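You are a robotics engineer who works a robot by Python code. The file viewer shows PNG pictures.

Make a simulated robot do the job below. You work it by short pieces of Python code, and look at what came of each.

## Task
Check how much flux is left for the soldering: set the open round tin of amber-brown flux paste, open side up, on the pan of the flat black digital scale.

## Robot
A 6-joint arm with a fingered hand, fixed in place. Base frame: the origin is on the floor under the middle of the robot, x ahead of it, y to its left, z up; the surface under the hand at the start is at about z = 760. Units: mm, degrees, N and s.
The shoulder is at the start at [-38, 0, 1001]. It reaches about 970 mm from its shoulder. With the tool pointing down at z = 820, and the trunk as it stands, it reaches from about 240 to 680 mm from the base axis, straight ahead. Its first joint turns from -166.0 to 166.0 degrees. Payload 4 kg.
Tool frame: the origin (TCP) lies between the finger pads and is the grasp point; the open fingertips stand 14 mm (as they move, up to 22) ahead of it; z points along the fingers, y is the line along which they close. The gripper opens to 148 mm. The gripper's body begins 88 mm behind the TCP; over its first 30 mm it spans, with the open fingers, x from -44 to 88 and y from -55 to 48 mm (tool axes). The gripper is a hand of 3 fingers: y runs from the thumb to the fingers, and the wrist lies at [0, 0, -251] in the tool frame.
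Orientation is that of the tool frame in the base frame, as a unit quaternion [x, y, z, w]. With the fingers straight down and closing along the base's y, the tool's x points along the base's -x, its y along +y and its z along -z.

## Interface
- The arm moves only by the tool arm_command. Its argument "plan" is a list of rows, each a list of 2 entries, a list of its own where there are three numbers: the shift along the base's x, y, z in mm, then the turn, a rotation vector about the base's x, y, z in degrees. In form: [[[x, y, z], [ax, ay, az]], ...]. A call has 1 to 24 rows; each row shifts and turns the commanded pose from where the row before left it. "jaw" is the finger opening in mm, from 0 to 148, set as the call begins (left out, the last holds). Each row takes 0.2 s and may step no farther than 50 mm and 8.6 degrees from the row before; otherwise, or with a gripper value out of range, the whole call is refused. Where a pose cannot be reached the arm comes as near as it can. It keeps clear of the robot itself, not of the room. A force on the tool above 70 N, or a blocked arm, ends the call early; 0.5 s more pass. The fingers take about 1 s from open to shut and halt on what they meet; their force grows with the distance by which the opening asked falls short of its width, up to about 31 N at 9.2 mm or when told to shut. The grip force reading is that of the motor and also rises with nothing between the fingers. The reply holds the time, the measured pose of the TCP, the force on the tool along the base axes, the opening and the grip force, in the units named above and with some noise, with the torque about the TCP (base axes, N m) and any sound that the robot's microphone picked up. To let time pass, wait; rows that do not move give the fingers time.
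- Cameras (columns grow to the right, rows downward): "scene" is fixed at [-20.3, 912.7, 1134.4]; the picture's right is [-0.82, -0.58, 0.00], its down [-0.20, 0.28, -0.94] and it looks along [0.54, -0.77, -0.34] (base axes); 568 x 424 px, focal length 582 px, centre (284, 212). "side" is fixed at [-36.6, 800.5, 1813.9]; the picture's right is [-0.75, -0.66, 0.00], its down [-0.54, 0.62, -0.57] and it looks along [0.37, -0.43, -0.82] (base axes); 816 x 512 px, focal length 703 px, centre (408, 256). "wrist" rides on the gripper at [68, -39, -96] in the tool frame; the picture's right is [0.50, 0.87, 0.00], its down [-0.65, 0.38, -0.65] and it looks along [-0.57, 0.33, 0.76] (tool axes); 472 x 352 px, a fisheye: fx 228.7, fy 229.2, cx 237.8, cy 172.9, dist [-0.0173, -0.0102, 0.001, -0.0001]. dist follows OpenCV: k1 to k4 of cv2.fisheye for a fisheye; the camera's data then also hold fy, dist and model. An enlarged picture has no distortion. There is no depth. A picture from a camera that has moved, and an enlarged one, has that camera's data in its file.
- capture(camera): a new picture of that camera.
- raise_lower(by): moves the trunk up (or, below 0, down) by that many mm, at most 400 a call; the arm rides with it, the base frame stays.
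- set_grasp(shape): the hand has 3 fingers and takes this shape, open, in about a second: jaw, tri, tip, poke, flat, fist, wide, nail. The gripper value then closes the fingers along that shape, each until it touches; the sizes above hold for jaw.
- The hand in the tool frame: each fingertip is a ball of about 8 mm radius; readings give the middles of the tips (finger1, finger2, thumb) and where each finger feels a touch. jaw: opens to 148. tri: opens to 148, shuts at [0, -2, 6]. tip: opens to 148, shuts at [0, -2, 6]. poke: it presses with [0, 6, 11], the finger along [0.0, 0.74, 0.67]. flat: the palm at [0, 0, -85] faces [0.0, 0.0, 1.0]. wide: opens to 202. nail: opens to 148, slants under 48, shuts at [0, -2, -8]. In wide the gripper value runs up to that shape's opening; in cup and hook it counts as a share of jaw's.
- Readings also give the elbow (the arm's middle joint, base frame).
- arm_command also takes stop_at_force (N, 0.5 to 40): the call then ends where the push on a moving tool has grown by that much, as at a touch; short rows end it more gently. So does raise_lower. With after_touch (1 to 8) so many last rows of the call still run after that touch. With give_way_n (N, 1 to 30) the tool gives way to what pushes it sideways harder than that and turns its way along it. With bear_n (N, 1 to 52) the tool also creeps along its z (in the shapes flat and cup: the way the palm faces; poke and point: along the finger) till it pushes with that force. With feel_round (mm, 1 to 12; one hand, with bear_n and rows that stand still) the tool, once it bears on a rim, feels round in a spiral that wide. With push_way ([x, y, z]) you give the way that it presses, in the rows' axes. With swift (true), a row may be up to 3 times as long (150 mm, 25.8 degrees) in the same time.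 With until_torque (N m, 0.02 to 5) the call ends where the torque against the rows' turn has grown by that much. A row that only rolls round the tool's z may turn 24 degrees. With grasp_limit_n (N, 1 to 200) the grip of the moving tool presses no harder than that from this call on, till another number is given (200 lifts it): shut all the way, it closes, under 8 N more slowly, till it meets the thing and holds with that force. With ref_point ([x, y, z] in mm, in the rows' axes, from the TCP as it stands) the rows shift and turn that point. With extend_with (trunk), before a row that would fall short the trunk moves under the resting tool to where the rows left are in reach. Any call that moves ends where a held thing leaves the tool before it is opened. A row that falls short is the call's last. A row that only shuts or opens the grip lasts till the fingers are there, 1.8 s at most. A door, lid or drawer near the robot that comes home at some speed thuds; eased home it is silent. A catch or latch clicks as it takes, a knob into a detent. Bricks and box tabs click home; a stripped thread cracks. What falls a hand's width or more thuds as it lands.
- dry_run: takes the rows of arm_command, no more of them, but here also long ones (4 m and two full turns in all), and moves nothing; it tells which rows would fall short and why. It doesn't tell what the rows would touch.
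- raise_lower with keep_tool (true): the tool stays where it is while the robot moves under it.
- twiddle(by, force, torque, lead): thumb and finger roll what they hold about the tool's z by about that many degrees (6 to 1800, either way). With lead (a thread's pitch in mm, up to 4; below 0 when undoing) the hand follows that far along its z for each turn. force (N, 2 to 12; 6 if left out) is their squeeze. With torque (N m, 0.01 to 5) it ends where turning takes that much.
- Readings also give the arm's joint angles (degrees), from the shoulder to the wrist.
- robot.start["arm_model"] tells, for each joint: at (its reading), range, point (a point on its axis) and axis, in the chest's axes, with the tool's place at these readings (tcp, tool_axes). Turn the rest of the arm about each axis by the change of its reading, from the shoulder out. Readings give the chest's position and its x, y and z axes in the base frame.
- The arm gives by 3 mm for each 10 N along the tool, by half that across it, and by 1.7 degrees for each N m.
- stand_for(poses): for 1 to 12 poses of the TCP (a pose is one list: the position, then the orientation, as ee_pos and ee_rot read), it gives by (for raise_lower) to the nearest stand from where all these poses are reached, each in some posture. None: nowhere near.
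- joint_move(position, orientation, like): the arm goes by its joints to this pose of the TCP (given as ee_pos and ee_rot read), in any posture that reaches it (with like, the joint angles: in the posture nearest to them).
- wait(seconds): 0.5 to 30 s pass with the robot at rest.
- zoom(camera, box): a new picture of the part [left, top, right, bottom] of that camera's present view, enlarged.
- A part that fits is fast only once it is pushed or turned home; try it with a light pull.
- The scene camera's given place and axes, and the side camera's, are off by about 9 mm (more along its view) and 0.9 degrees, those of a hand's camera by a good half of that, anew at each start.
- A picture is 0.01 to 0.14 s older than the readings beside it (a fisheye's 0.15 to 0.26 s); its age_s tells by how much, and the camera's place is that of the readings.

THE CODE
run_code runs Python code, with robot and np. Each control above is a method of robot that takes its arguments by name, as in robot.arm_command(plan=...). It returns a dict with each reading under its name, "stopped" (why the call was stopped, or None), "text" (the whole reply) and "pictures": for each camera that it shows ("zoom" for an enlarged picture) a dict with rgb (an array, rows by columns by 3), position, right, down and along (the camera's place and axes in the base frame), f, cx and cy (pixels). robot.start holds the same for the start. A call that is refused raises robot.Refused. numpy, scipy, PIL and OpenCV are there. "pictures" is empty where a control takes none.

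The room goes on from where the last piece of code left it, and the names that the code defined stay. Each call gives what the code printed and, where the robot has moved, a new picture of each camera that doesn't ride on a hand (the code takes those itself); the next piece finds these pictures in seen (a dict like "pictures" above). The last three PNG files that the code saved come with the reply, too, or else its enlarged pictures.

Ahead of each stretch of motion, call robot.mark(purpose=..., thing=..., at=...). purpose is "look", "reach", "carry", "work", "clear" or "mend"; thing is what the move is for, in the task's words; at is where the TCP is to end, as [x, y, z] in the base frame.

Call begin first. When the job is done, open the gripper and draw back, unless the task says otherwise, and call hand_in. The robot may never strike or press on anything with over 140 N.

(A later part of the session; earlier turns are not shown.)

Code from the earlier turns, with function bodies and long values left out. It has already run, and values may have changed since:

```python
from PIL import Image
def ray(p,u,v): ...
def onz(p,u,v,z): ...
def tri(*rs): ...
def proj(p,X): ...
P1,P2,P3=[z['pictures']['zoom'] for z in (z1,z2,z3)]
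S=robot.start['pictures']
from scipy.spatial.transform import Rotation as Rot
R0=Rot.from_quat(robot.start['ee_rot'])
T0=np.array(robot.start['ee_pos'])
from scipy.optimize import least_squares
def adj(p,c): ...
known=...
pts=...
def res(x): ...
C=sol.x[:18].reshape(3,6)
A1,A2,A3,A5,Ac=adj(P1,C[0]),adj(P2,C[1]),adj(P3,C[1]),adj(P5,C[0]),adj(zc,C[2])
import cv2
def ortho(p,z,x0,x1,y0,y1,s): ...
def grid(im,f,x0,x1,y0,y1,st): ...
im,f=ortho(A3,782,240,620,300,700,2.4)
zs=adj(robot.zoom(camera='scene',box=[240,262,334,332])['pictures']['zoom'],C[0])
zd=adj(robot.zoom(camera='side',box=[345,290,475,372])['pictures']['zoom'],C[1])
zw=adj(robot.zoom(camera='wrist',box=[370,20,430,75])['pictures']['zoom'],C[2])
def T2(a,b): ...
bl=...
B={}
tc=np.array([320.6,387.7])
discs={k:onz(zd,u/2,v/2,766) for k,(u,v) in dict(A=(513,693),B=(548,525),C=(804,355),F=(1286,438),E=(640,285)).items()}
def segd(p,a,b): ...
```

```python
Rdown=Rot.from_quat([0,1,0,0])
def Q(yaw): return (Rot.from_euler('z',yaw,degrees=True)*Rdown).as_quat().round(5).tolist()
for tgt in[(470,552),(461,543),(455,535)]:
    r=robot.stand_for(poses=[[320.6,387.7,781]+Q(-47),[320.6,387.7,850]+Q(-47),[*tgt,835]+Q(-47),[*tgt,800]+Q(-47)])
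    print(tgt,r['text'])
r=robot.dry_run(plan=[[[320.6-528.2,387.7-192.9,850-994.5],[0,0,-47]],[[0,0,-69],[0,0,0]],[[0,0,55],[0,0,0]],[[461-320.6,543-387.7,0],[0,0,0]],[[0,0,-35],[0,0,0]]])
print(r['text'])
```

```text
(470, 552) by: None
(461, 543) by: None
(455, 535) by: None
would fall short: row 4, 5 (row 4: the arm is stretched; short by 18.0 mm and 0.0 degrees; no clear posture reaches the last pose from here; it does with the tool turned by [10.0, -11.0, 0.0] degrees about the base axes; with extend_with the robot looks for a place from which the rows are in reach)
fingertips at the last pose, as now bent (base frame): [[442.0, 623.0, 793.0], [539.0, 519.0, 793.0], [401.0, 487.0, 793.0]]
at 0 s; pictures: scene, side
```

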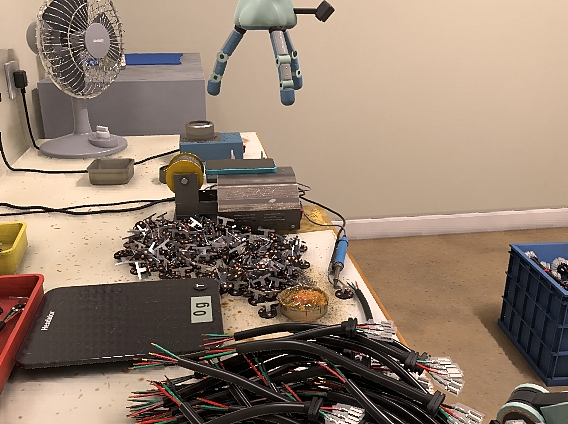

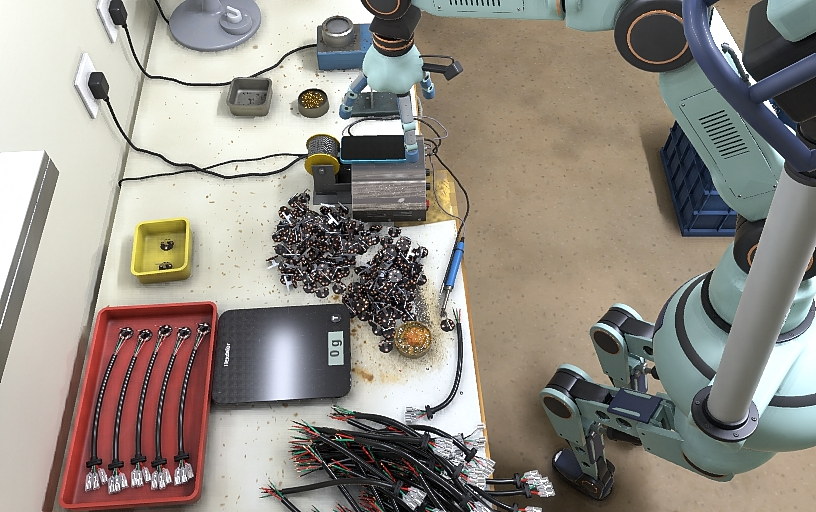

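```python
az=np.radians(49.5);ur=np.array([np.cos(az),np.sin(az),0]);ut=np.array([np.sin(az),-np.cos(az),0])
def RT(yaw,tilt): return Rot.from_rotvec(ut*np.radians(tilt))*Rot.from_euler('z',yaw,degrees=True)*Rdown
print(RT(-47,5).apply([0,0,1])*100)
for tilt in(0,3,4,5,6,8):
  out=[]
  for rr in(670,680,690,700,710,720,730):
    p=ur*rr
    r=robot.stand_for(poses=[[p[0],p[1],801]+RT(-47,tilt).as_quat().tolist(),[p[0],p[1],825]+RT(-47,tilt).as_quat().tolist()])
    out.append((rr,r['text']))
  print(tilt,out)
for tilt in(0,3,4,5,6):
  for rr in(690,700,710,720):
    p=ur*rr
    rv=(RT(-47,tilt)*R0.inv()).as_rotvec(degrees=True)
    r=robot.dry_run(plan=[[[320.6-528.2,387.7-192.9,830-994.5],rv.tolist()],[[p[0]-320.6,p[1]-387.7,-5],[0,0,0]],[[0,0,-24],[0,0,0]]])
    print(tilt,rr,r['text'].split('\n')[0][:110])
```

```text
[  5.7   6.6 -99.6]
0 [(670, 'by: None'), (680, 'by: None'), (690, 'by: None'), (700, 'by: None'), (710, 'by: None'), (720, 'by: None'), (730, 'by: None')]
3 [(670, 'by: 100.0'), (680, 'by: None'), (690, 'by: None'), (700, 'by: None'), (710, 'by: None'), (720, 'by: None'), (730, 'by: None')]
4 [(670, 'by: 100.0'), (680, 'by: 100.0'), (690, 'by: None'), (700, 'by: None'), (710, 'by: None'), (720, 'by: None'), (730, 'by: None')]
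5 [(670, 'by: 100.0'), (680, 'by: 100.0'), (690, 'by: None'), (700, 'by: None'), (710, 'by: None'), (720, 'by: None'), (730, 'by: None')]
6 [(670, 'by: 100.0'), (680, 'by: 100.0'), (690, 'by: 100.0'), (700, 'by: None'), (710, 'by: None'), (720, 'by: None'), (730, 'by: None')]
8 [(670, 'by: 100.0'), (680, 'by: 100.0'), (690, 'by: 100.0'), (700, 'by: 100.0'), (710, 'by: None'), (720, 'by: None'), (730, 'by: None')]
0 690 every row is in reach
0 700 would fall short: row 2 (row 2: the arm is stretched; short by 4.0 mm and 0.0 degrees; the last pose is in rea
0 710 would fall short: row 2, 3 (row 2: the arm is stretched; short by 15.0 mm and 0.0 degrees; no clear posture re
0 720 would fall short: row 2, 3 (row 2: the arm is stretched; short by 24.0 mm and 0.0 degrees; no clear posture re
3 690 every row is in reach
3 700 every row is in reach
3 710 every row is in reach
3 720 would fall short: row 2, 3 (row 2: the arm is stretched; short by 11.0 mm and 0.0 degrees; the last pose is in
4 690 every row is in reach
4 700 every row is in reach
4 710 every row is in reach
4 720 would fall short: row 2, 3 (row 2: the arm is stretched; short by 7.0 mm and 0.0 degrees; the last pose is in 
5 690 every row is in reach
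5 700 every row is in reach
5 710 every row is in reach
5 720 every row is in reach
6 690 every row is in reach
6 700 every row is in reach
6 710 every row is in reach
6 720 every row is in reach
at 0 s; pictures: scene, side
```

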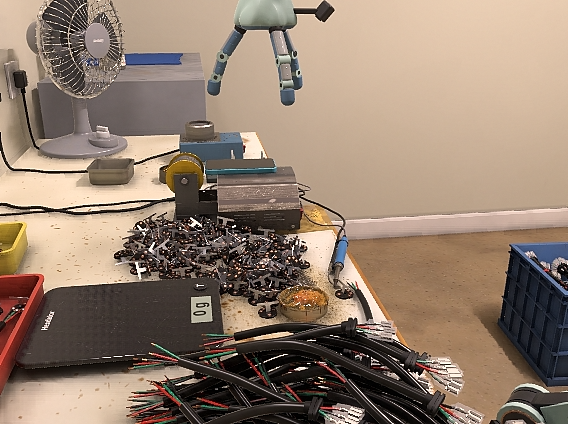

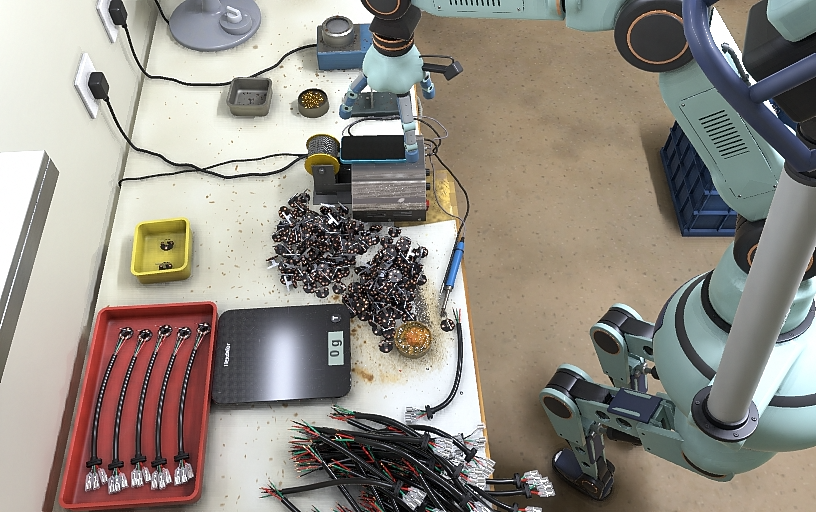

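```python
print('phone',tri(ray(adj(S['scene'],C[0]),206,168),ray(adj(S['side'],C[1]),342,160)))
Rg=RT(-47,3.5)
tipc=np.array([320.6,387.7,774.8])           # middle of the three tip balls at the grasp
G=tipc-Rg.apply([0,0,6])
H=G+np.array([0,0,42.])
cmd_p=T0.copy();cmd_R=R0
def rows_from(ps,Rs):
    global cmd_p,cmd_R
    rows=[];p,R=cmd_p,cmd_R
    for q,Rq in zip(ps,Rs):
        rows.append([(np.array(q)-p).round(2).tolist(),(Rq*R.inv()).as_rotvec(degrees=True).round(3).tolist()]);p,R=np.array(q),Rq
    return rows,p,R
def bez(P,t):
    P=[np.array(p,float) for p in P]
    while len(P)>1: P=[a*(1-t)+b*t for a,b in zip(P,P[1:])]
    return P[0]
ease=lambda t:t*t*(3-2*t)
N=14;ts=[ease((i+1)/N) for i in range(N)]
ps=[bez([T0,T0+[-90,85,0],H+[0,0,130],H],t) for t in ts]
rv=(Rg*R0.inv()).as_rotvec()
Rs=[Rot.from_rotvec(rv*min(1,ease(min(1,(i+1)/(N-2)))))*R0 for i in range(N)]
rows,p_,R_=rows_from(ps,Rs)
print(G,np.array(ps),[round(float(np.linalg.norm(r[0]))) for r in rows])
d=robot.dry_run(plan=rows)['text'];print(d)
if d.startswith('every row'):
    robot.mark(purpose='reach',thing='tin of flux paste',at=G.round(1).tolist())
    r=robot.arm_command(plan=rows,jaw=72);cmd_p,cmd_R=p_,R_
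    print(r['text'])
    w=robot.capture(camera='wrist')['pictures']['wrist']
    Image.fromarray(w['rgb']).resize((944,704),Image.LANCZOS).save('w1.png')
```

```text
phone (array([626.7, 230.1, 855.6]), [np.float64(0.34059668870530085), np.float64(0.34059668870536486)])
[320.4 387.4 780.8] [[524.2 196.6 994.5]
 [513.  207.2 994.1]
 [495.4 223.8 992.7]
 [472.5 245.3 989.2]
 [446.  270.2 982.7]
 [417.9 296.5 972.3]
 [390.5 322.  957.4]
 [366.2 344.7 938.1]
 [346.8 362.8 915.1]
 [333.1 375.6 890.1]
 [325.1 383.1 865.2]
 [321.4 386.4 843.6]
 [320.4 387.4 828.4]
 [320.4 387.4 822.8]] [5, 15, 24, 32, 37, 40, 40, 38, 35, 31, 27, 22, 15, 6]
every row is in reach
fingertips at the last pose, as now bent (base frame): [[302.0, 467.0, 818.0], [399.0, 364.0, 817.0], [261.0, 332.0, 810.0]]
clock: 3.2
ee_pos: [321.0, 387.6, 820.8]
ee_rot: [0.396, 0.918, 0.026, 0.01]
contact_force: [-0.1, -0.5, -0.2]
wrist_torque: [0.0, -0.04, -0.02]
width: 71.5
grasp_force: 0.2
shape: jaw
fingertips: [[38.2, 21.9, 5.6], [-37.9, 22.5, 6.1], [-0.1, -43.8, 5.5]]
joint angles: [-49.0, 26.7, 0.0, 100.7, -12.7, 42.6, 14.0]
elbow: [154.3, 155.4, 1288.3]
joints allow a turn about the tool's z of: [150.0, -180.0]
trunk travel left (down, up): [-150.0, 167.0]
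chest position: [-67.4, 0.7, 1005.2]
chest axes: [[0.9806, 0.0, -0.196], [0.0, 1.0, 0.0], [0.196, 0.0, 0.9806]]
at 3 s; pictures: scene, side, w1.png
```

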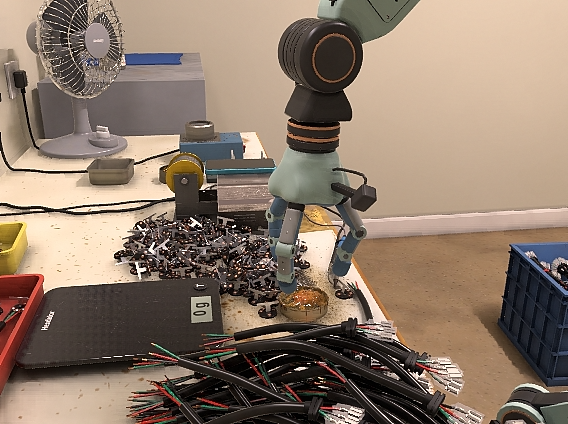

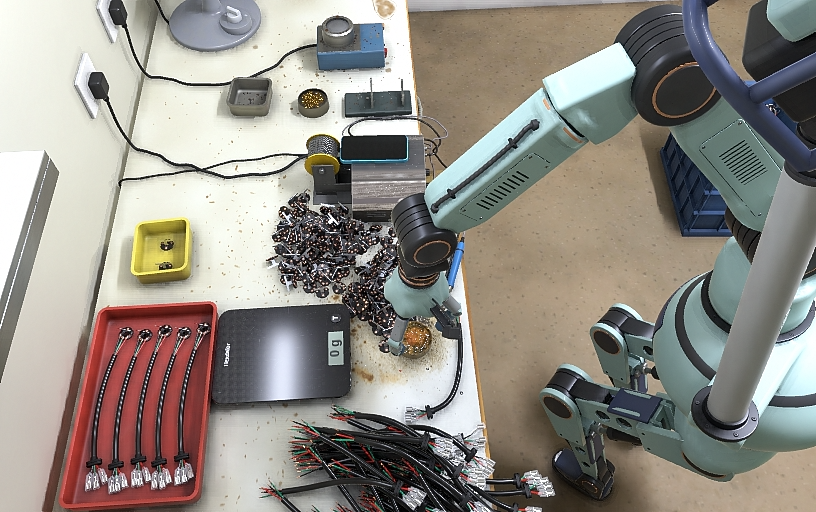

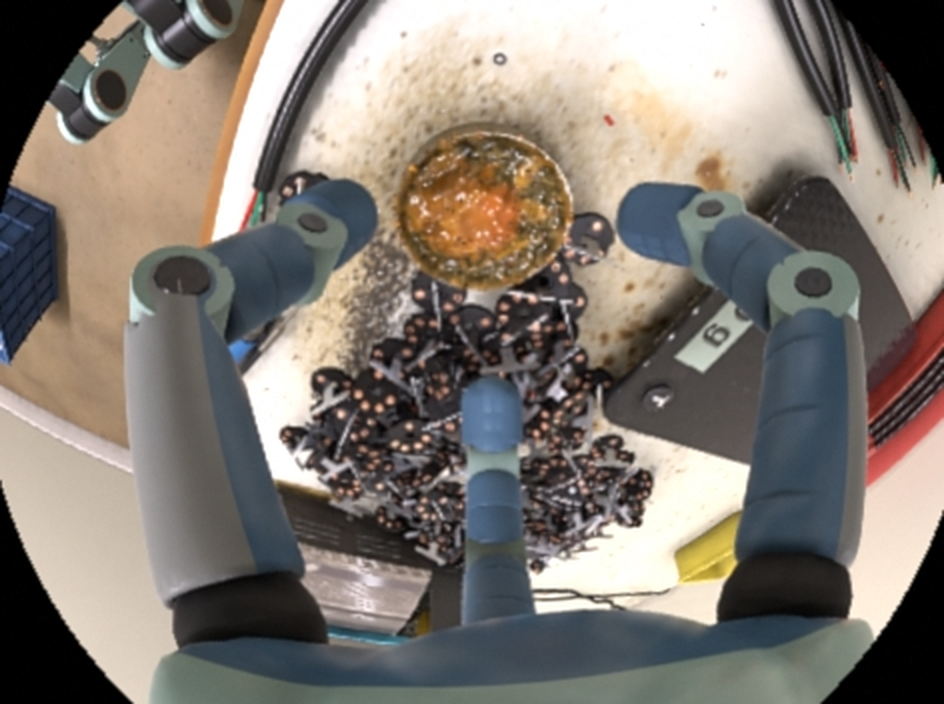

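```python
rz=robot.zoom(camera='wrist',box=[170,45,320,225]);zw2=rz['pictures']['zoom']
zs2=robot.zoom(camera='scene',box=[240,225,370,325])['pictures']['zoom']
zd2=robot.zoom(camera='side',box=[360,290,480,370])['pictures']['zoom']
np.set_printoptions(precision=3)
print({a:b for a,b in zw2.items() if a!='rgb'})
np.set_printoptions(precision=1)
R1=Rot.from_quat(r['ee_rot']);T1=np.array(r['ee_pos'])
tips1=[T1+R1.apply(t) for t in r['fingertips']];print(tips1)
def draw(p,name,extra=()):
    im=np.array(Image.fromarray(p['rgb']).resize((p['rgb'].shape[1]*2,p['rgb'].shape[0]*2),Image.LANCZOS))
    pp=lambda X:tuple(int(round(a)) for a in proj(p,X)*2)
    for a in np.radians(np.arange(0,360,10)): cv2.circle(im,pp([320.6+30.3*np.cos(a),387.7+30.3*np.sin(a),780.6]),1,(0,255,0),-1)
    for b in B.values():
        for x in b: cv2.circle(im,pp(x),3,(255,0,0),1)
    for t in tips1: cv2.circle(im,pp(t),3,(255,255,0),-1)
    for t in extra: cv2.circle(im,pp(t),3,(0,255,255),-1)
    Image.fromarray(im).save(name)
draw(zw2,'a.png');draw(adj(zs2,C[0]),'b.png');draw(adj(zd2,C[1]),'c.png')
```

```text
{'position': array([240.7, 405.6, 915.5]), 'right': array([0.285, 0.957, 0.049]), 'down': array([ 0.7  , -0.243,  0.672]), 'along': array([ 0.655, -0.158, -0.739]), 'f': 519.2, 'cx': 214.7, 'cy': 345.8, 'age_s': 0.209}
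[array([310.9, 430.6, 816.5]), array([363.6, 375.7, 815.9]), array([289.5, 357.7, 812.9])]
at 3 s; pictures: a.png, b.png, c.png
```

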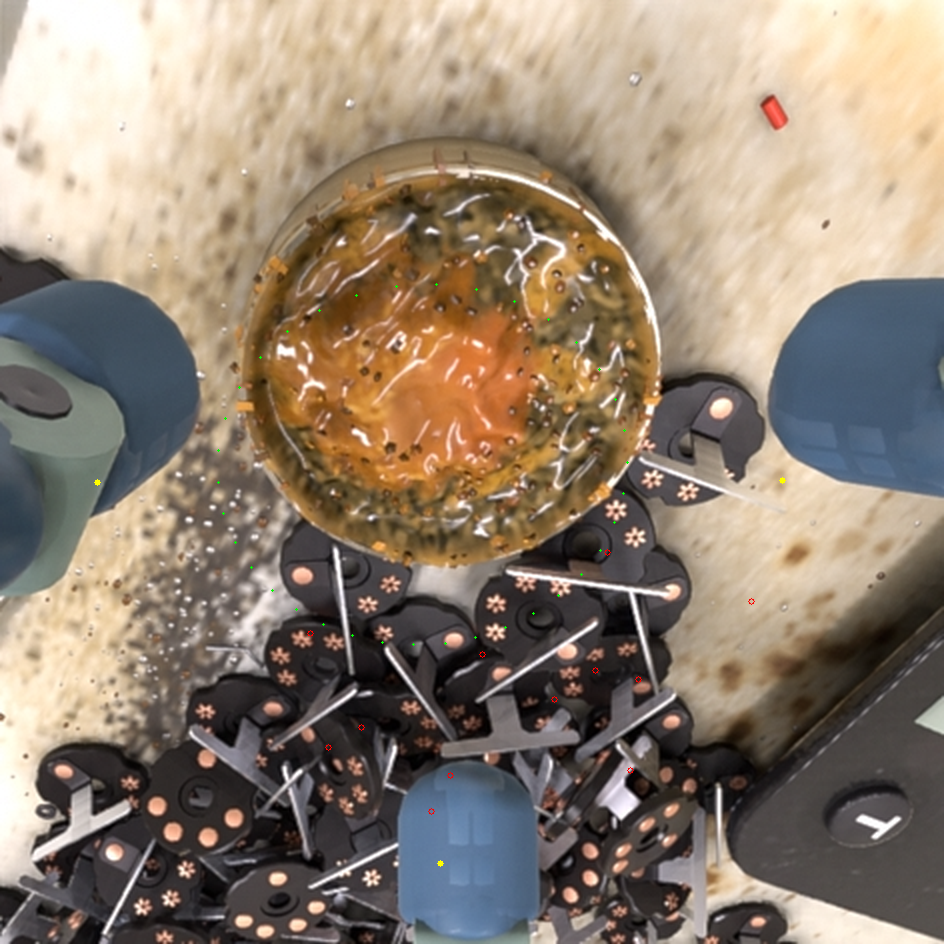

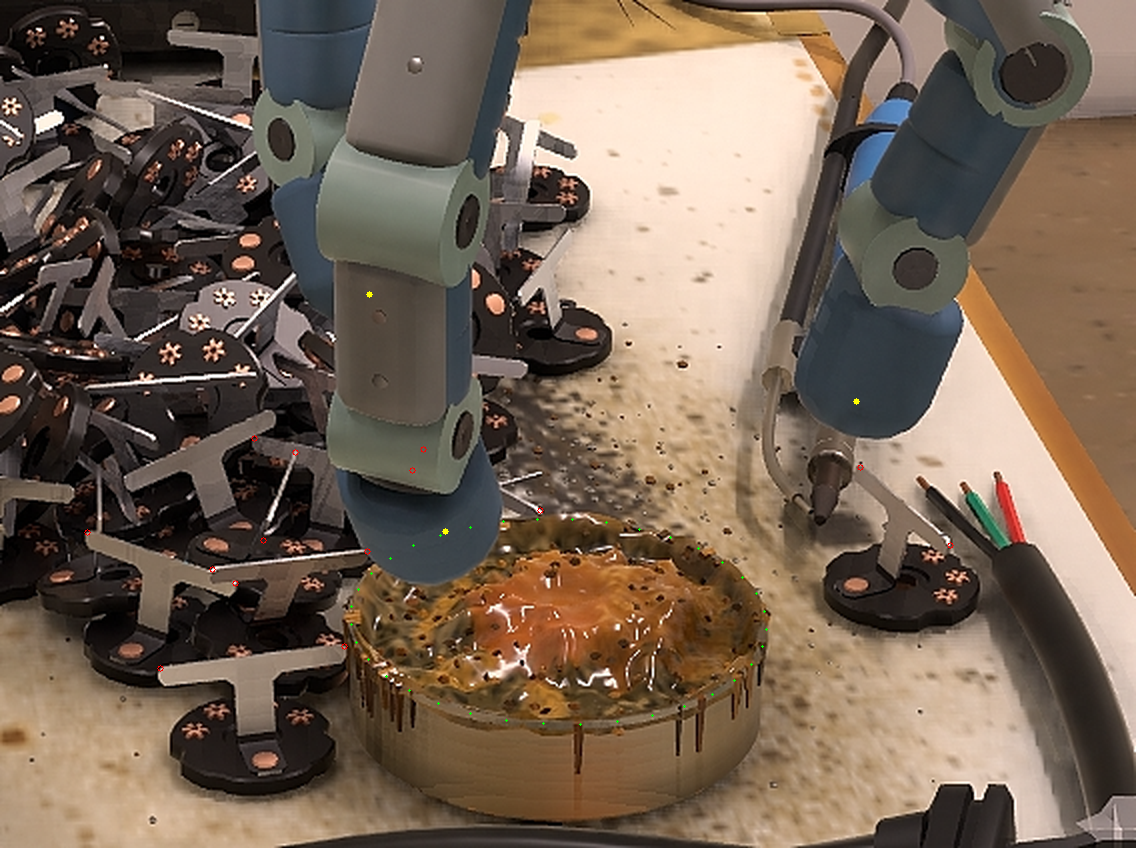

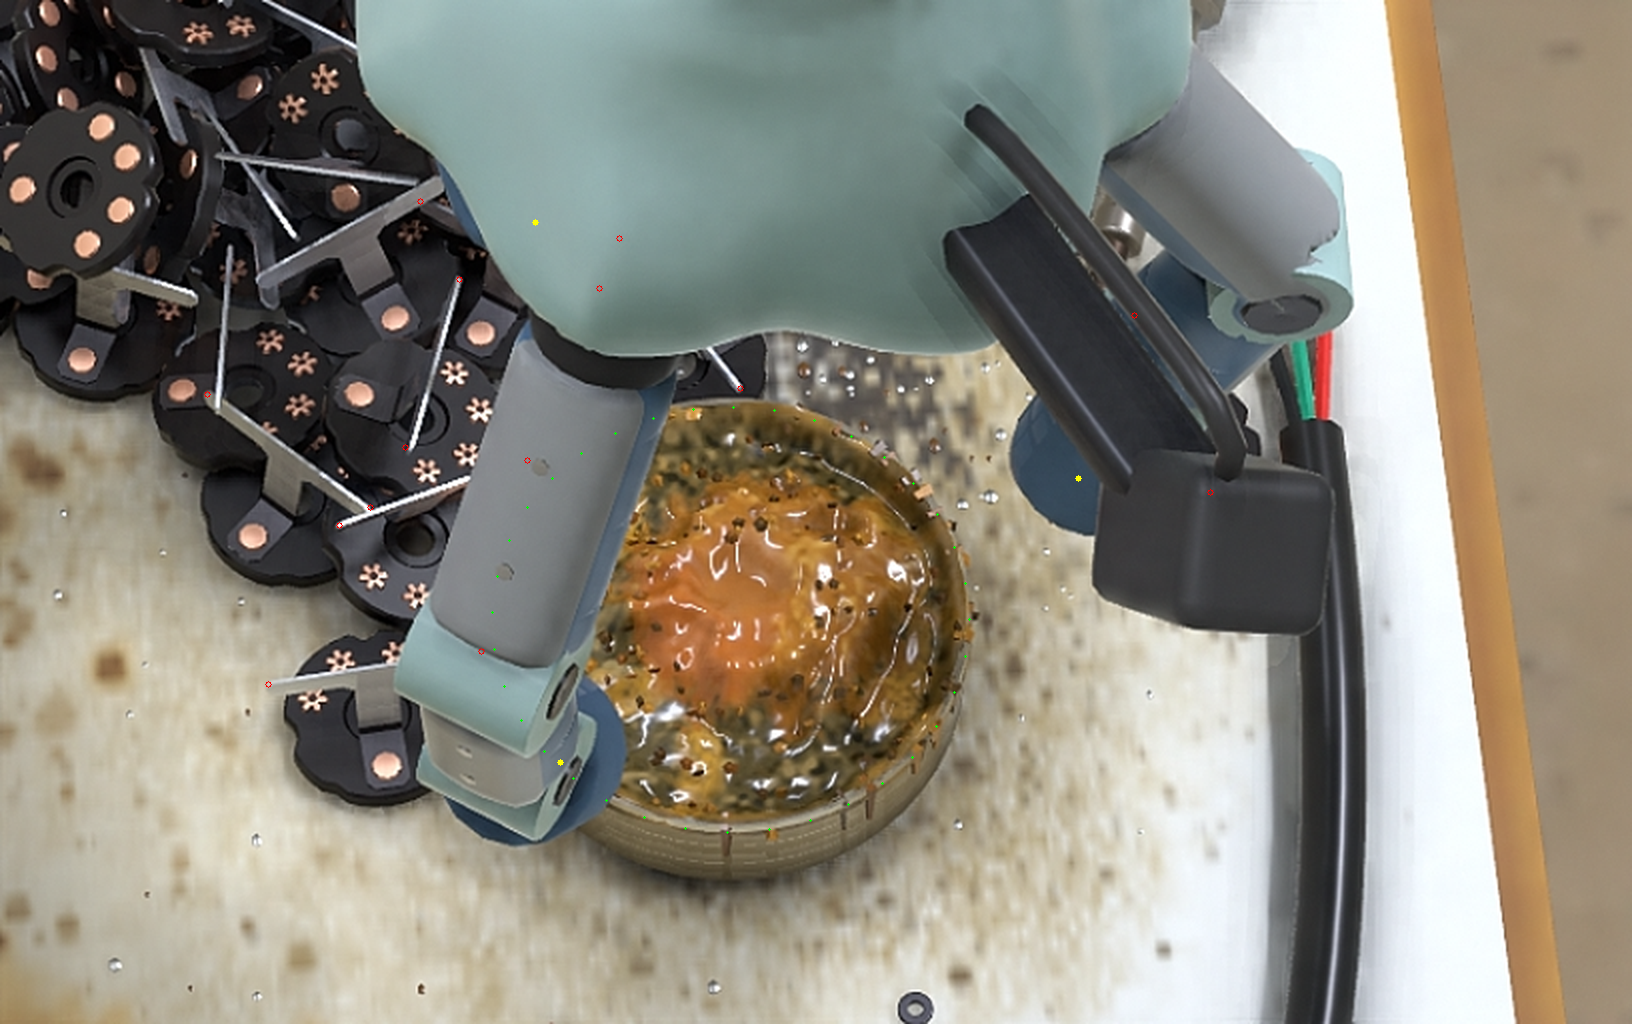

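```python
def adjw(p,c,Rt):
    return adj(p,np.r_[Rt.apply(c[:3]),Rt.apply(c[3:6])])
zs_raw=adj(zs,np.r_[-C[0,:3],-C[0,3:]]);zd_raw=adj(zd,np.r_[-C[1,:3],-C[1,3:]])
h=lambda c,p,u,v:(c,p,u/2,v/2)
pts2={k:list(v) for k,v in pts.items()}
pts2['redbit'].append(h(3,zw2,774,112))
pts2['rivet2'].append(h(3,zw2,721,408))
pts2['T'].append(h(3,zw2,877,826))
pts2['B0']=[h(0,zs_raw,277,364),h(1,zd_raw,476,512),h(3,zw2,671,595)]
pts2['B1']=[h(0,zs_raw,499,339),h(1,zd_raw,659,449),h(3,zw2,507,572)]
pts2['C0']=[h(0,zs_raw,579,194),h(1,zd_raw,749,232),h(3,zw2,351,675)]
pts2['C1']=[h(0,zs_raw,747,281),h(1,zd_raw,866,378),h(3,zw2,336,547)]
pts2['D0']=[h(1,zd_raw,546,437),h(3,zw2,598,622)]
pts2['D1']=[h(0,zs_raw,398,198),h(1,zd_raw,592,272),h(3,zw2,479,699)]
pts2['E1']=[h(0,zs_raw,563,224),h(1,zd_raw,729,281),h(3,zw2,386,646)]
pts2['r1']=[h(0,zs_raw,478,432),h(1,zd_raw,630,582),h(3,zw2,600,494)]
pts2['r2']=[h(0,zs_raw,987,341),h(1,zd_raw,1046,481),h(3,zw2,245,406)]
pts2['r3']=[h(0,zs_raw,1062,433),h(1,zd_raw,1086,620),h(3,zw2,277,266)]
pts2['rivC']=[h(1,zd_raw,852,319),h(3,zw2,303,575)]
pts2['rivE']=[h(0,zs_raw,423,330),h(1,zd_raw,614,324),h(3,zw2,454,640)]
pts2['s1']=[h(0,zs2,415,64),h(1,zd2,504,572)]
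pts2['s2']=[h(0,zs2,379,316),h(1,zd2,465,750)]
pts2['s3']=[h(0,zs2,379,381),h(1,zd2,467,778)]
pts2['tj']=[h(0,zs2,1033,73),h(1,zd2,1283,311)]
known2=known+[(tips1[0],[h(0,zs2,428,520),h(1,zd2,550,765),h(3,zw2,850,385)]),
 (tips1[2],[h(0,zs2,860,385),h(1,zd2,1078,470),h(3,zw2,122,368)]),
 (tips1[1],[h(3,zw2,469,822)])]
names2=list(pts2)
def cam(Cc,c,p):
    return adj(p,Cc[c]) if c<2 else adjw(p,Cc[2],R0 if c==2 else R1)
Ci=C.copy();Ci[2]=np.r_[R0.inv().apply(C[2,:3]),R0.inv().apply(C[2,3:])]
X0=[tri(*[ray(cam(Ci,c,p),u,v) for c,p,u,v in pts2[n]])[0] for n in names2]
def res2(x):
    Cc=x[:18].reshape(3,6);X=x[18:].reshape(-1,3);r=[]
    for i,s in enumerate([1,1,.8]): r+=list(Cc[i,:3]/(7*s))+list(Cc[i,3:]/(.6*s))
    def e(Xp,c,p,u,v,sig):
        o,d=ray(cam(Cc,c,p),u,v);return list(np.cross(Xp-o,d)/sig)
    for Xp,obs in known2:
        for ob in obs: r+=e(Xp,*ob,1.2)
    for n,Xp in zip(names2,X):
        for ob in pts2[n]: r+=e(Xp,*ob,1.5 if ob[0]==2 else .5)
    return np.array(r)
sol2=least_squares(res2,np.r_[Ci.ravel(),np.ravel(X0)])
C2=sol2.x[:18].reshape(3,6);print(C2,sol2.cost)
XX=dict(zip(names2,sol2.x[18:].reshape(-1,3)))
for n,x in XX.items(): print(n,x)
W=adjw(zw2,C2[2],R1)
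for t in tips1: print(proj(W,t)*2,proj(adj(zs2,C2[0]),t)*2,proj(adj(zd2,C2[1]),t)*2)
zr=np.mean([XX[k][2] for k in('r1','r2','r3')])
rim=np.array([onz(W,u/2,v/2,zr)[:2] for u,v in[(245,380),(277,262),(350,195),(450,168),(560,190),(635,268),(661,370),(630,465),(560,535),(450,566),(350,541),(272,468)]])
s=least_squares(lambda q:np.linalg.norm(rim-q[:2],axis=1)-q[2],[320,388,30]);print('rim',s.x,zr,s.fun)
```

```text
[[-16.1   8.6   0.5   0.4   0.6   0.8]
 [  8.4  -6.7  -6.9   0.4   0.2   0.2]
 [-11.7   1.5  -3.6   0.1  -0.3  -0.2]] 33.18684787865253
iron [312.9 323.6 768.7]
rivet [300.9 332.6 764.8]
rivet2 [342.9 427.6 764.4]
blackwire [312.9 292.4 762.7]
greenwire [306.2 290.3 763. ]
washer [271.  407.5 760.7]
redbit [301.8 439.7 761. ]
washer2 [203.6 404.1 760.5]
T [439.7 446.2 781.5]
lcd1 [431.7 471.5 779.2]
lcd2 [414.6 454.8 779.3]
lcd3 [371.8 497.6 779.7]
lcd4 [389.  513.9 779.1]
H [512.7 621.6 778.7]
scr1 [ 479.9  220.9 1073. ]
scr2 [ 472.5  225.2 1060.7]
scr3 [ 460.   232.3 1032.9]
scr4 [ 457.2  233.9 1023.2]
j1 [ 580.9  233.9 1041. ]
j2 [ 591.2  239.  1009.1]
j3 [ 519.2  115.1 1009.9]
B0 [364.2 412.6 782.3]
B1 [354.2 387.4 777.5]
C0 [367.2 355.  777.5]
C1 [340.1 361.8 778.1]
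D0 [363.3 399.6 785.5]
D1 [376.5 375.9 782.7]
E1 [363.6 362.8 777.8]
r1 [343.9 405.  777.7]
r2 [312.3 357.7 778.1]
r3 [295.1 369.9 778. ]
rivC [352.3 350.8 765.1]
rivE [375.6 372.7 765.4]
s1 [305.3 444.2 888.6]
s2 [305.  452.2 855.9]
s3 [305.8 451.1 845.9]
tj [267.3 347.3 864.1]
[843.5 369.8] [436.6 510.8] [553.2 747.1]
[472.  793.2] [364.  278.6] [530.2 208.9]
[130.2 368.9] [846.9 384.7] [1069.4  465.9]
rim [320.1 387.4  30.5] 777.916766738483 [-0.2  0.2  0.3  0.1  0.3 -0.4 -0.3 -0.1  0.4  0.4 -0.2 -0.4]
at 3 s; pictures: none, as the robot has not moved
```

```python
G=np.array([318.9,387.4,779.2]);dv=G-T1
rows=[[[dv[0]*a,dv[1]*a,dv[2]*b],[0,0,0]] for a,b in zip((.5,.5,0,0,0),(.2,.26,.26,.18,.10))]
robot.mark(purpose='reach',thing='tin of flux paste',at=G.tolist())
r=robot.arm_command(plan=rows,stop_at_force=5);print(r['text'])
cmd_p=cmd_p+dv
R2=Rot.from_quat(r['ee_rot']);T2_=np.array(r['ee_pos'])
print([T2_+R2.apply(t) for t in r['fingertips']])
a=robot.zoom(camera='wrist',box=[150,70,340,260])['pictures']['zoom']
b=robot.zoom(camera='scene',box=[245,250,365,335])['pictures']['zoom']
for n,p in zip('ab',(a,b)): Image.fromarray(p['rgb']).resize((p['rgb'].shape[1]*2,p['rgb'].shape[0]*2),Image.LANCZOS).save(f'{n}.png')
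```

```text
clock: 5.3
ee_pos: [318.8, 386.2, 778.6]
ee_rot: [0.395, 0.918, 0.026, 0.009]
contact_force: [-0.2, 0.0, 0.1]
wrist_torque: [0.01, 0.02, 0.01]
width: 71.5
grasp_force: 0.1
shape: jaw
fingertips: [[38.2, 21.9, 5.6], [-37.9, 22.5, 6.1], [-0.1, -43.8, 5.5]]
joint angles: [-48.4, 30.6, 0.0, 102.1, -14.0, 37.3, 15.2]
elbow: [163.2, 167.0, 1267.8]
joints allow a turn about the tool's z of: [150.0, -180.0]
trunk travel left (down, up): [-150.0, 167.0]
chest position: [-67.4, 0.7, 1005.2]
chest axes: [[0.9806, 0.0, -0.196], [0.0, 1.0, 0.0], [0.196, 0.0, 0.9806]]
[array([308.6, 429.2, 774.4]), array([361.4, 374.4, 773.6]), array([287.3, 356.3, 770.7])]
at 5 s; pictures: scene, side, a.png, b.png
```

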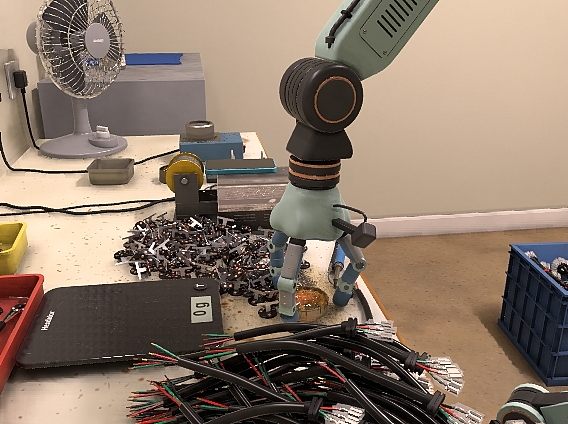

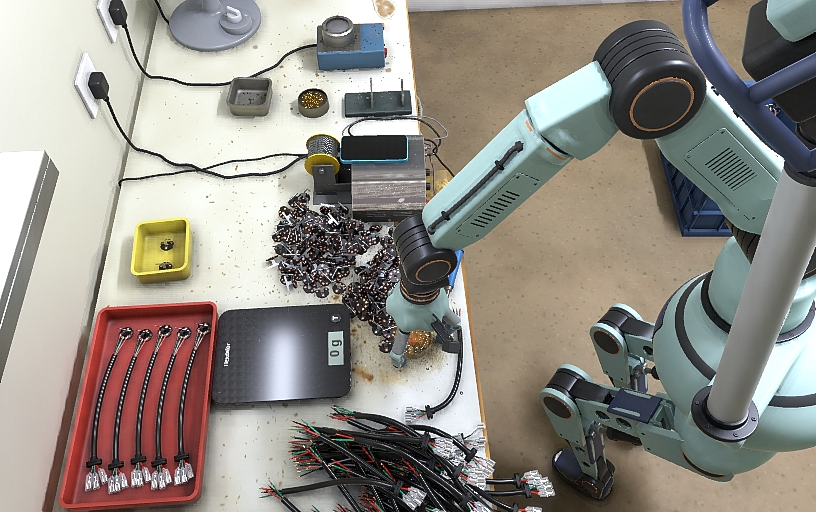

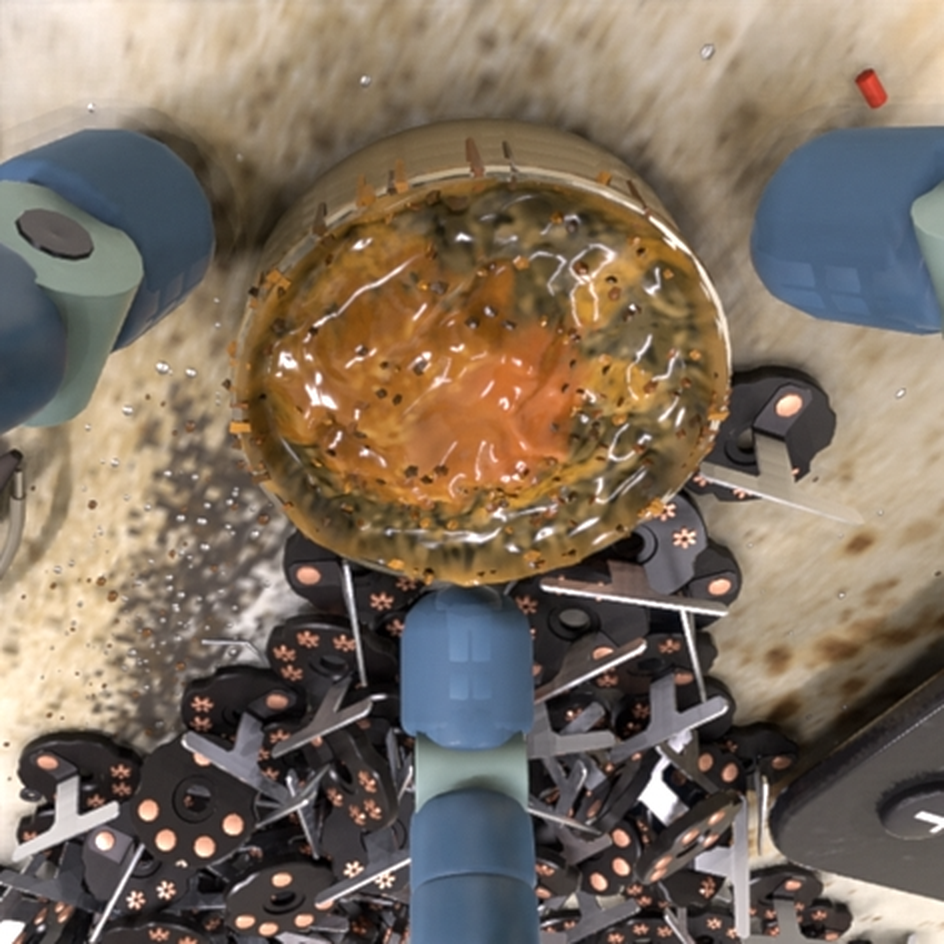

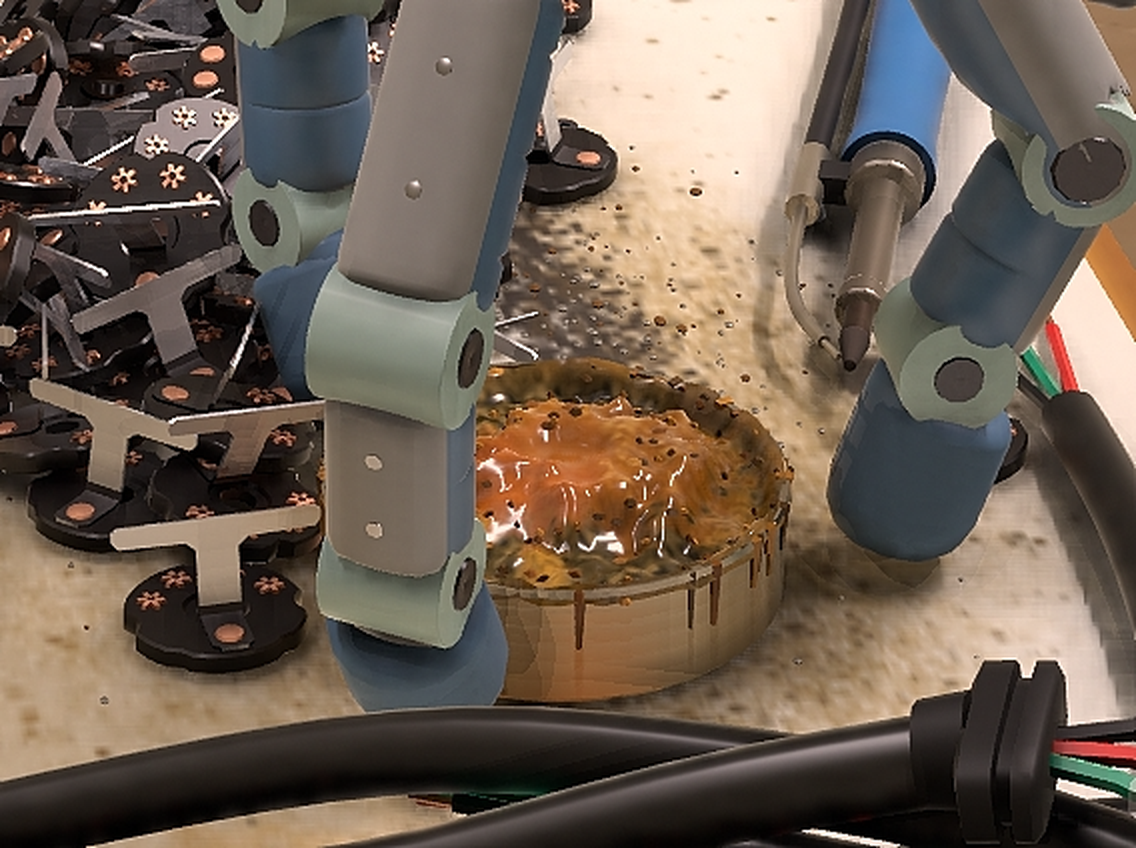

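```python
robot.mark(purpose='reach',thing='tin of flux paste',at=G.tolist())
r=robot.arm_command(plan=[[[0,0,0],[0,0,0]]],jaw=45,grasp_limit_n=12);print(r['text'])
a=robot.zoom(camera='wrist',box=[150,70,340,260])['pictures']['zoom']
b=robot.zoom(camera='scene',box=[245,250,365,335])['pictures']['zoom']
for n,p in zip('ab',(a,b)): Image.fromarray(p['rgb']).resize((p['rgb'].shape[1]*2,p['rgb'].shape[0]*2),Image.LANCZOS).save(f'{n}.png')
```

```text
clock: 6.3
ee_pos: [318.8, 386.3, 778.6]
ee_rot: [0.397, 0.917, 0.026, 0.01]
contact_force: [-0.1, 0.9, 0.0]
mean force: [0.19, 0.03, 0.4]
wrist_torque: [-0.04, 0.03, -0.01]
width: 56.2
grasp_force: 12.4
shape: jaw
fingertips: [[31.6, 17.8, 6.3], [-31.2, 17.8, 4.6], [-0.4, -35.8, 5.2]]
touch: [[27.2, 13.7, 4.9], [-25.9, 14.9, 4.9], [-0.3, -30.7, 6.2]]
joint angles: [-48.4, 30.6, 0.0, 102.1, -14.0, 37.3, 15.2]
elbow: [163.2, 167.0, 1267.8]
joints allow a turn about the tool's z of: [150.0, -180.0]
trunk travel left (down, up): [-150.0, 167.0]
chest position: [-67.4, 0.7, 1005.2]
chest axes: [[0.9806, 0.0, -0.1961], [0.0, 1.0, 0.0], [0.1961, 0.0, 0.9806]]
at 6 s; pictures: scene, side, a.png, b.png
```

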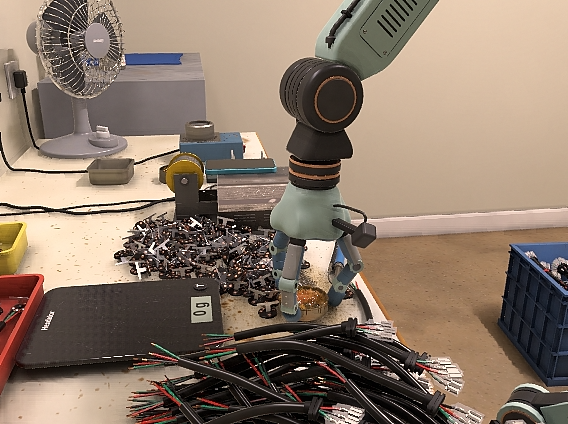

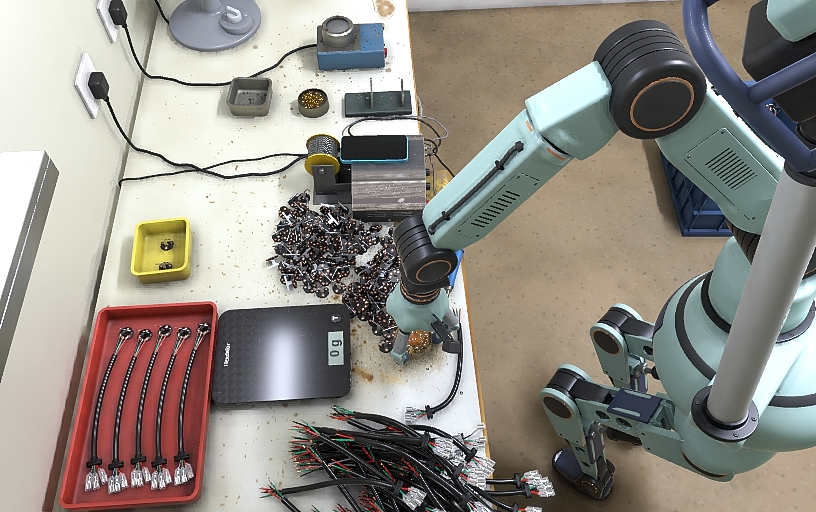

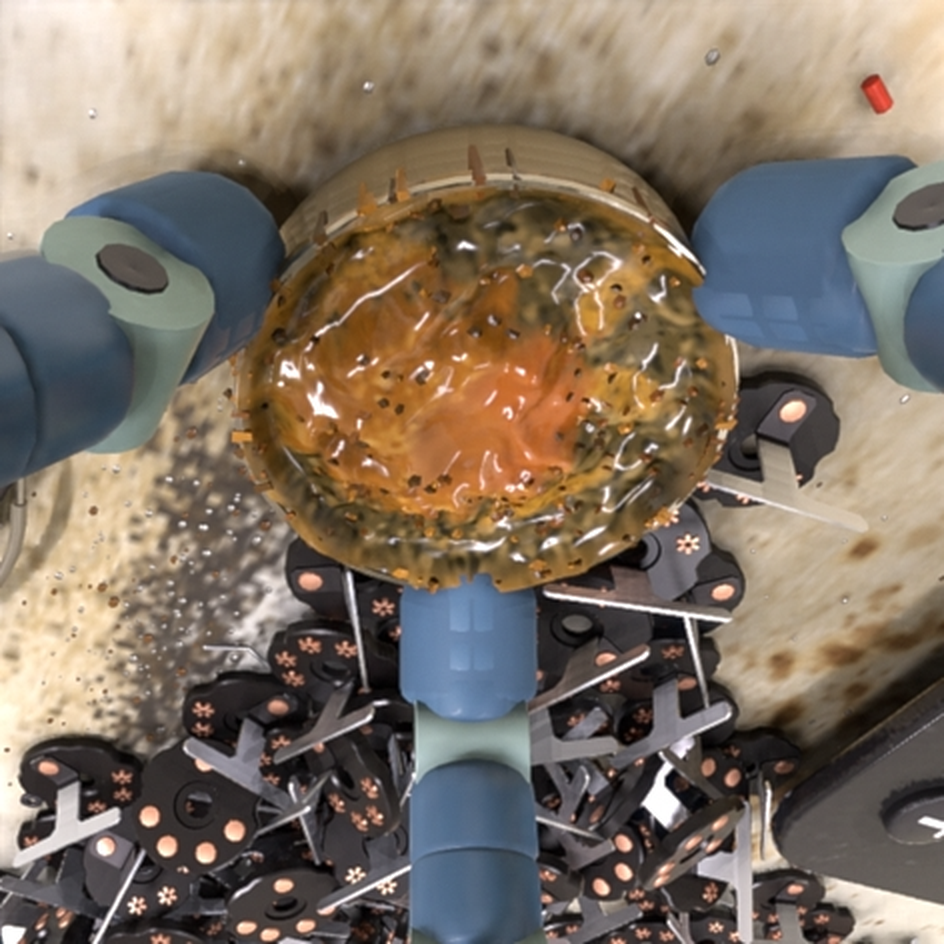

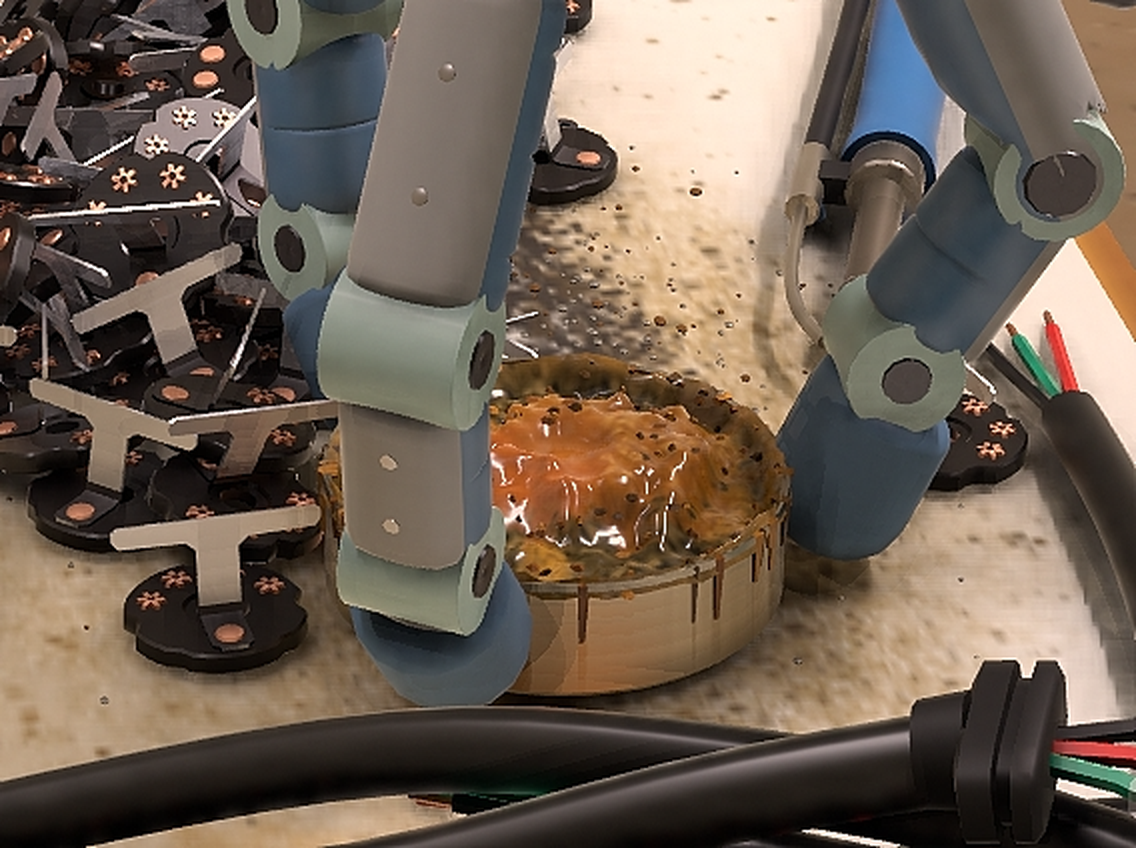

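```python
Tg=np.array(r['ee_pos'])
A3b=adj(P3,C2[1]);cs=[onz(A3b,*uv,779.3) for uv in[(72,130),(437,110),(440,373),(47,393)]];print('scale centre',np.mean(cs,0))
Pl=np.array([457.,540.,798.]);Hv=Pl+[0,0,10]
ps=[Tg+[0,0,3],Tg+[0,0,11],Tg+[0,0,23]]
s0=ps[-1]
for t in(.11,.22,.34,.46,.58,.70,.81,.90,.96,1.):
    ps.append(bez([s0,s0+[0,0,50],Hv+[-12,-13,45],Hv],t))
rows=[[d.round(2).tolist(),[0,0,0]] for d in np.diff(np.array([Tg]+ps),axis=0)]
print(np.array(ps),[round(float(np.linalg.norm(x[0]))) for x in rows])
d=robot.dry_run(plan=rows+[[[0,0,-12],[0,0,0]]])['text'];print(d)
if d.startswith('every row'):
    robot.mark(purpose='carry',thing='tin of flux paste',at=Pl.tolist())
    r=robot.arm_command(plan=rows);print(r['text'])
    a=robot.zoom(camera='wrist',box=[130,50,360,280])['pictures']['zoom']
    b=robot.zoom(camera='scene',box=[40,240,230,380])['pictures']['zoom']
    for n,p in zip('ab',(a,b)): Image.fromarray(p['rgb']).resize((p['rgb'].shape[1]*2,p['rgb'].shape[0]*2),Image.LANCZOS).save(f'{n}.png')
```

```text
scale centre [460.8 544.2 779.3]
[[318.8 386.3 781.6]
 [318.8 386.3 789.6]
 [318.8 386.3 801.6]
 [323.1 391.1 816.3]
 [334.6 403.9 827.6]
 [353.1 424.5 835.8]
 [375.5 449.5 840. ]
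 [399.3 475.9 840. ]
 [421.9 501.1 835.9]
 [439.4 520.6 828.6]
 [450.2 532.5 820.1]
 [455.  537.8 813.2]
 [457.  540.  808. ]] [3, 8, 12, 16, 21, 29, 34, 36, 34, 27, 18, 10, 6]
every row is in reach
fingertips at the last pose, as now bent (base frame): [[448.0, 576.0, 792.0], [491.0, 530.0, 793.0], [431.0, 517.0, 790.0]]
clock: 9.4
ee_pos: [456.4, 539.4, 808.2]
ee_rot: [0.397, 0.917, 0.026, 0.009]
contact_force: [-0.2, 0.1, 0.1]
wrist_torque: [-0.01, -0.01, -0.01]
width: 56.2
grasp_force: 12.1
shape: jaw
fingertips: [[31.6, 17.8, 6.3], [-31.2, 17.8, 4.6], [-0.4, -35.8, 5.2]]
touch: [[27.5, 15.3, 5.0], [-26.0, 14.7, 5.6], [-0.1, -29.7, 4.7]]
joint angles: [-48.8, 66.6, 0.0, 23.4, -8.6, 79.4, 6.1]
elbow: [217.3, 272.0, 1067.9]
joints allow a turn about the tool's z of: [160.0, -170.0]
trunk travel left (down, up): [-150.0, 167.0]
chest position: [-67.5, 0.6, 1005.2]
chest axes: [[0.9806, 0.0, -0.196], [0.0, 1.0, 0.0001], [0.196, -0.0001, 0.9806]]
at 9 s; pictures: scene, side, a.png, b.png
```

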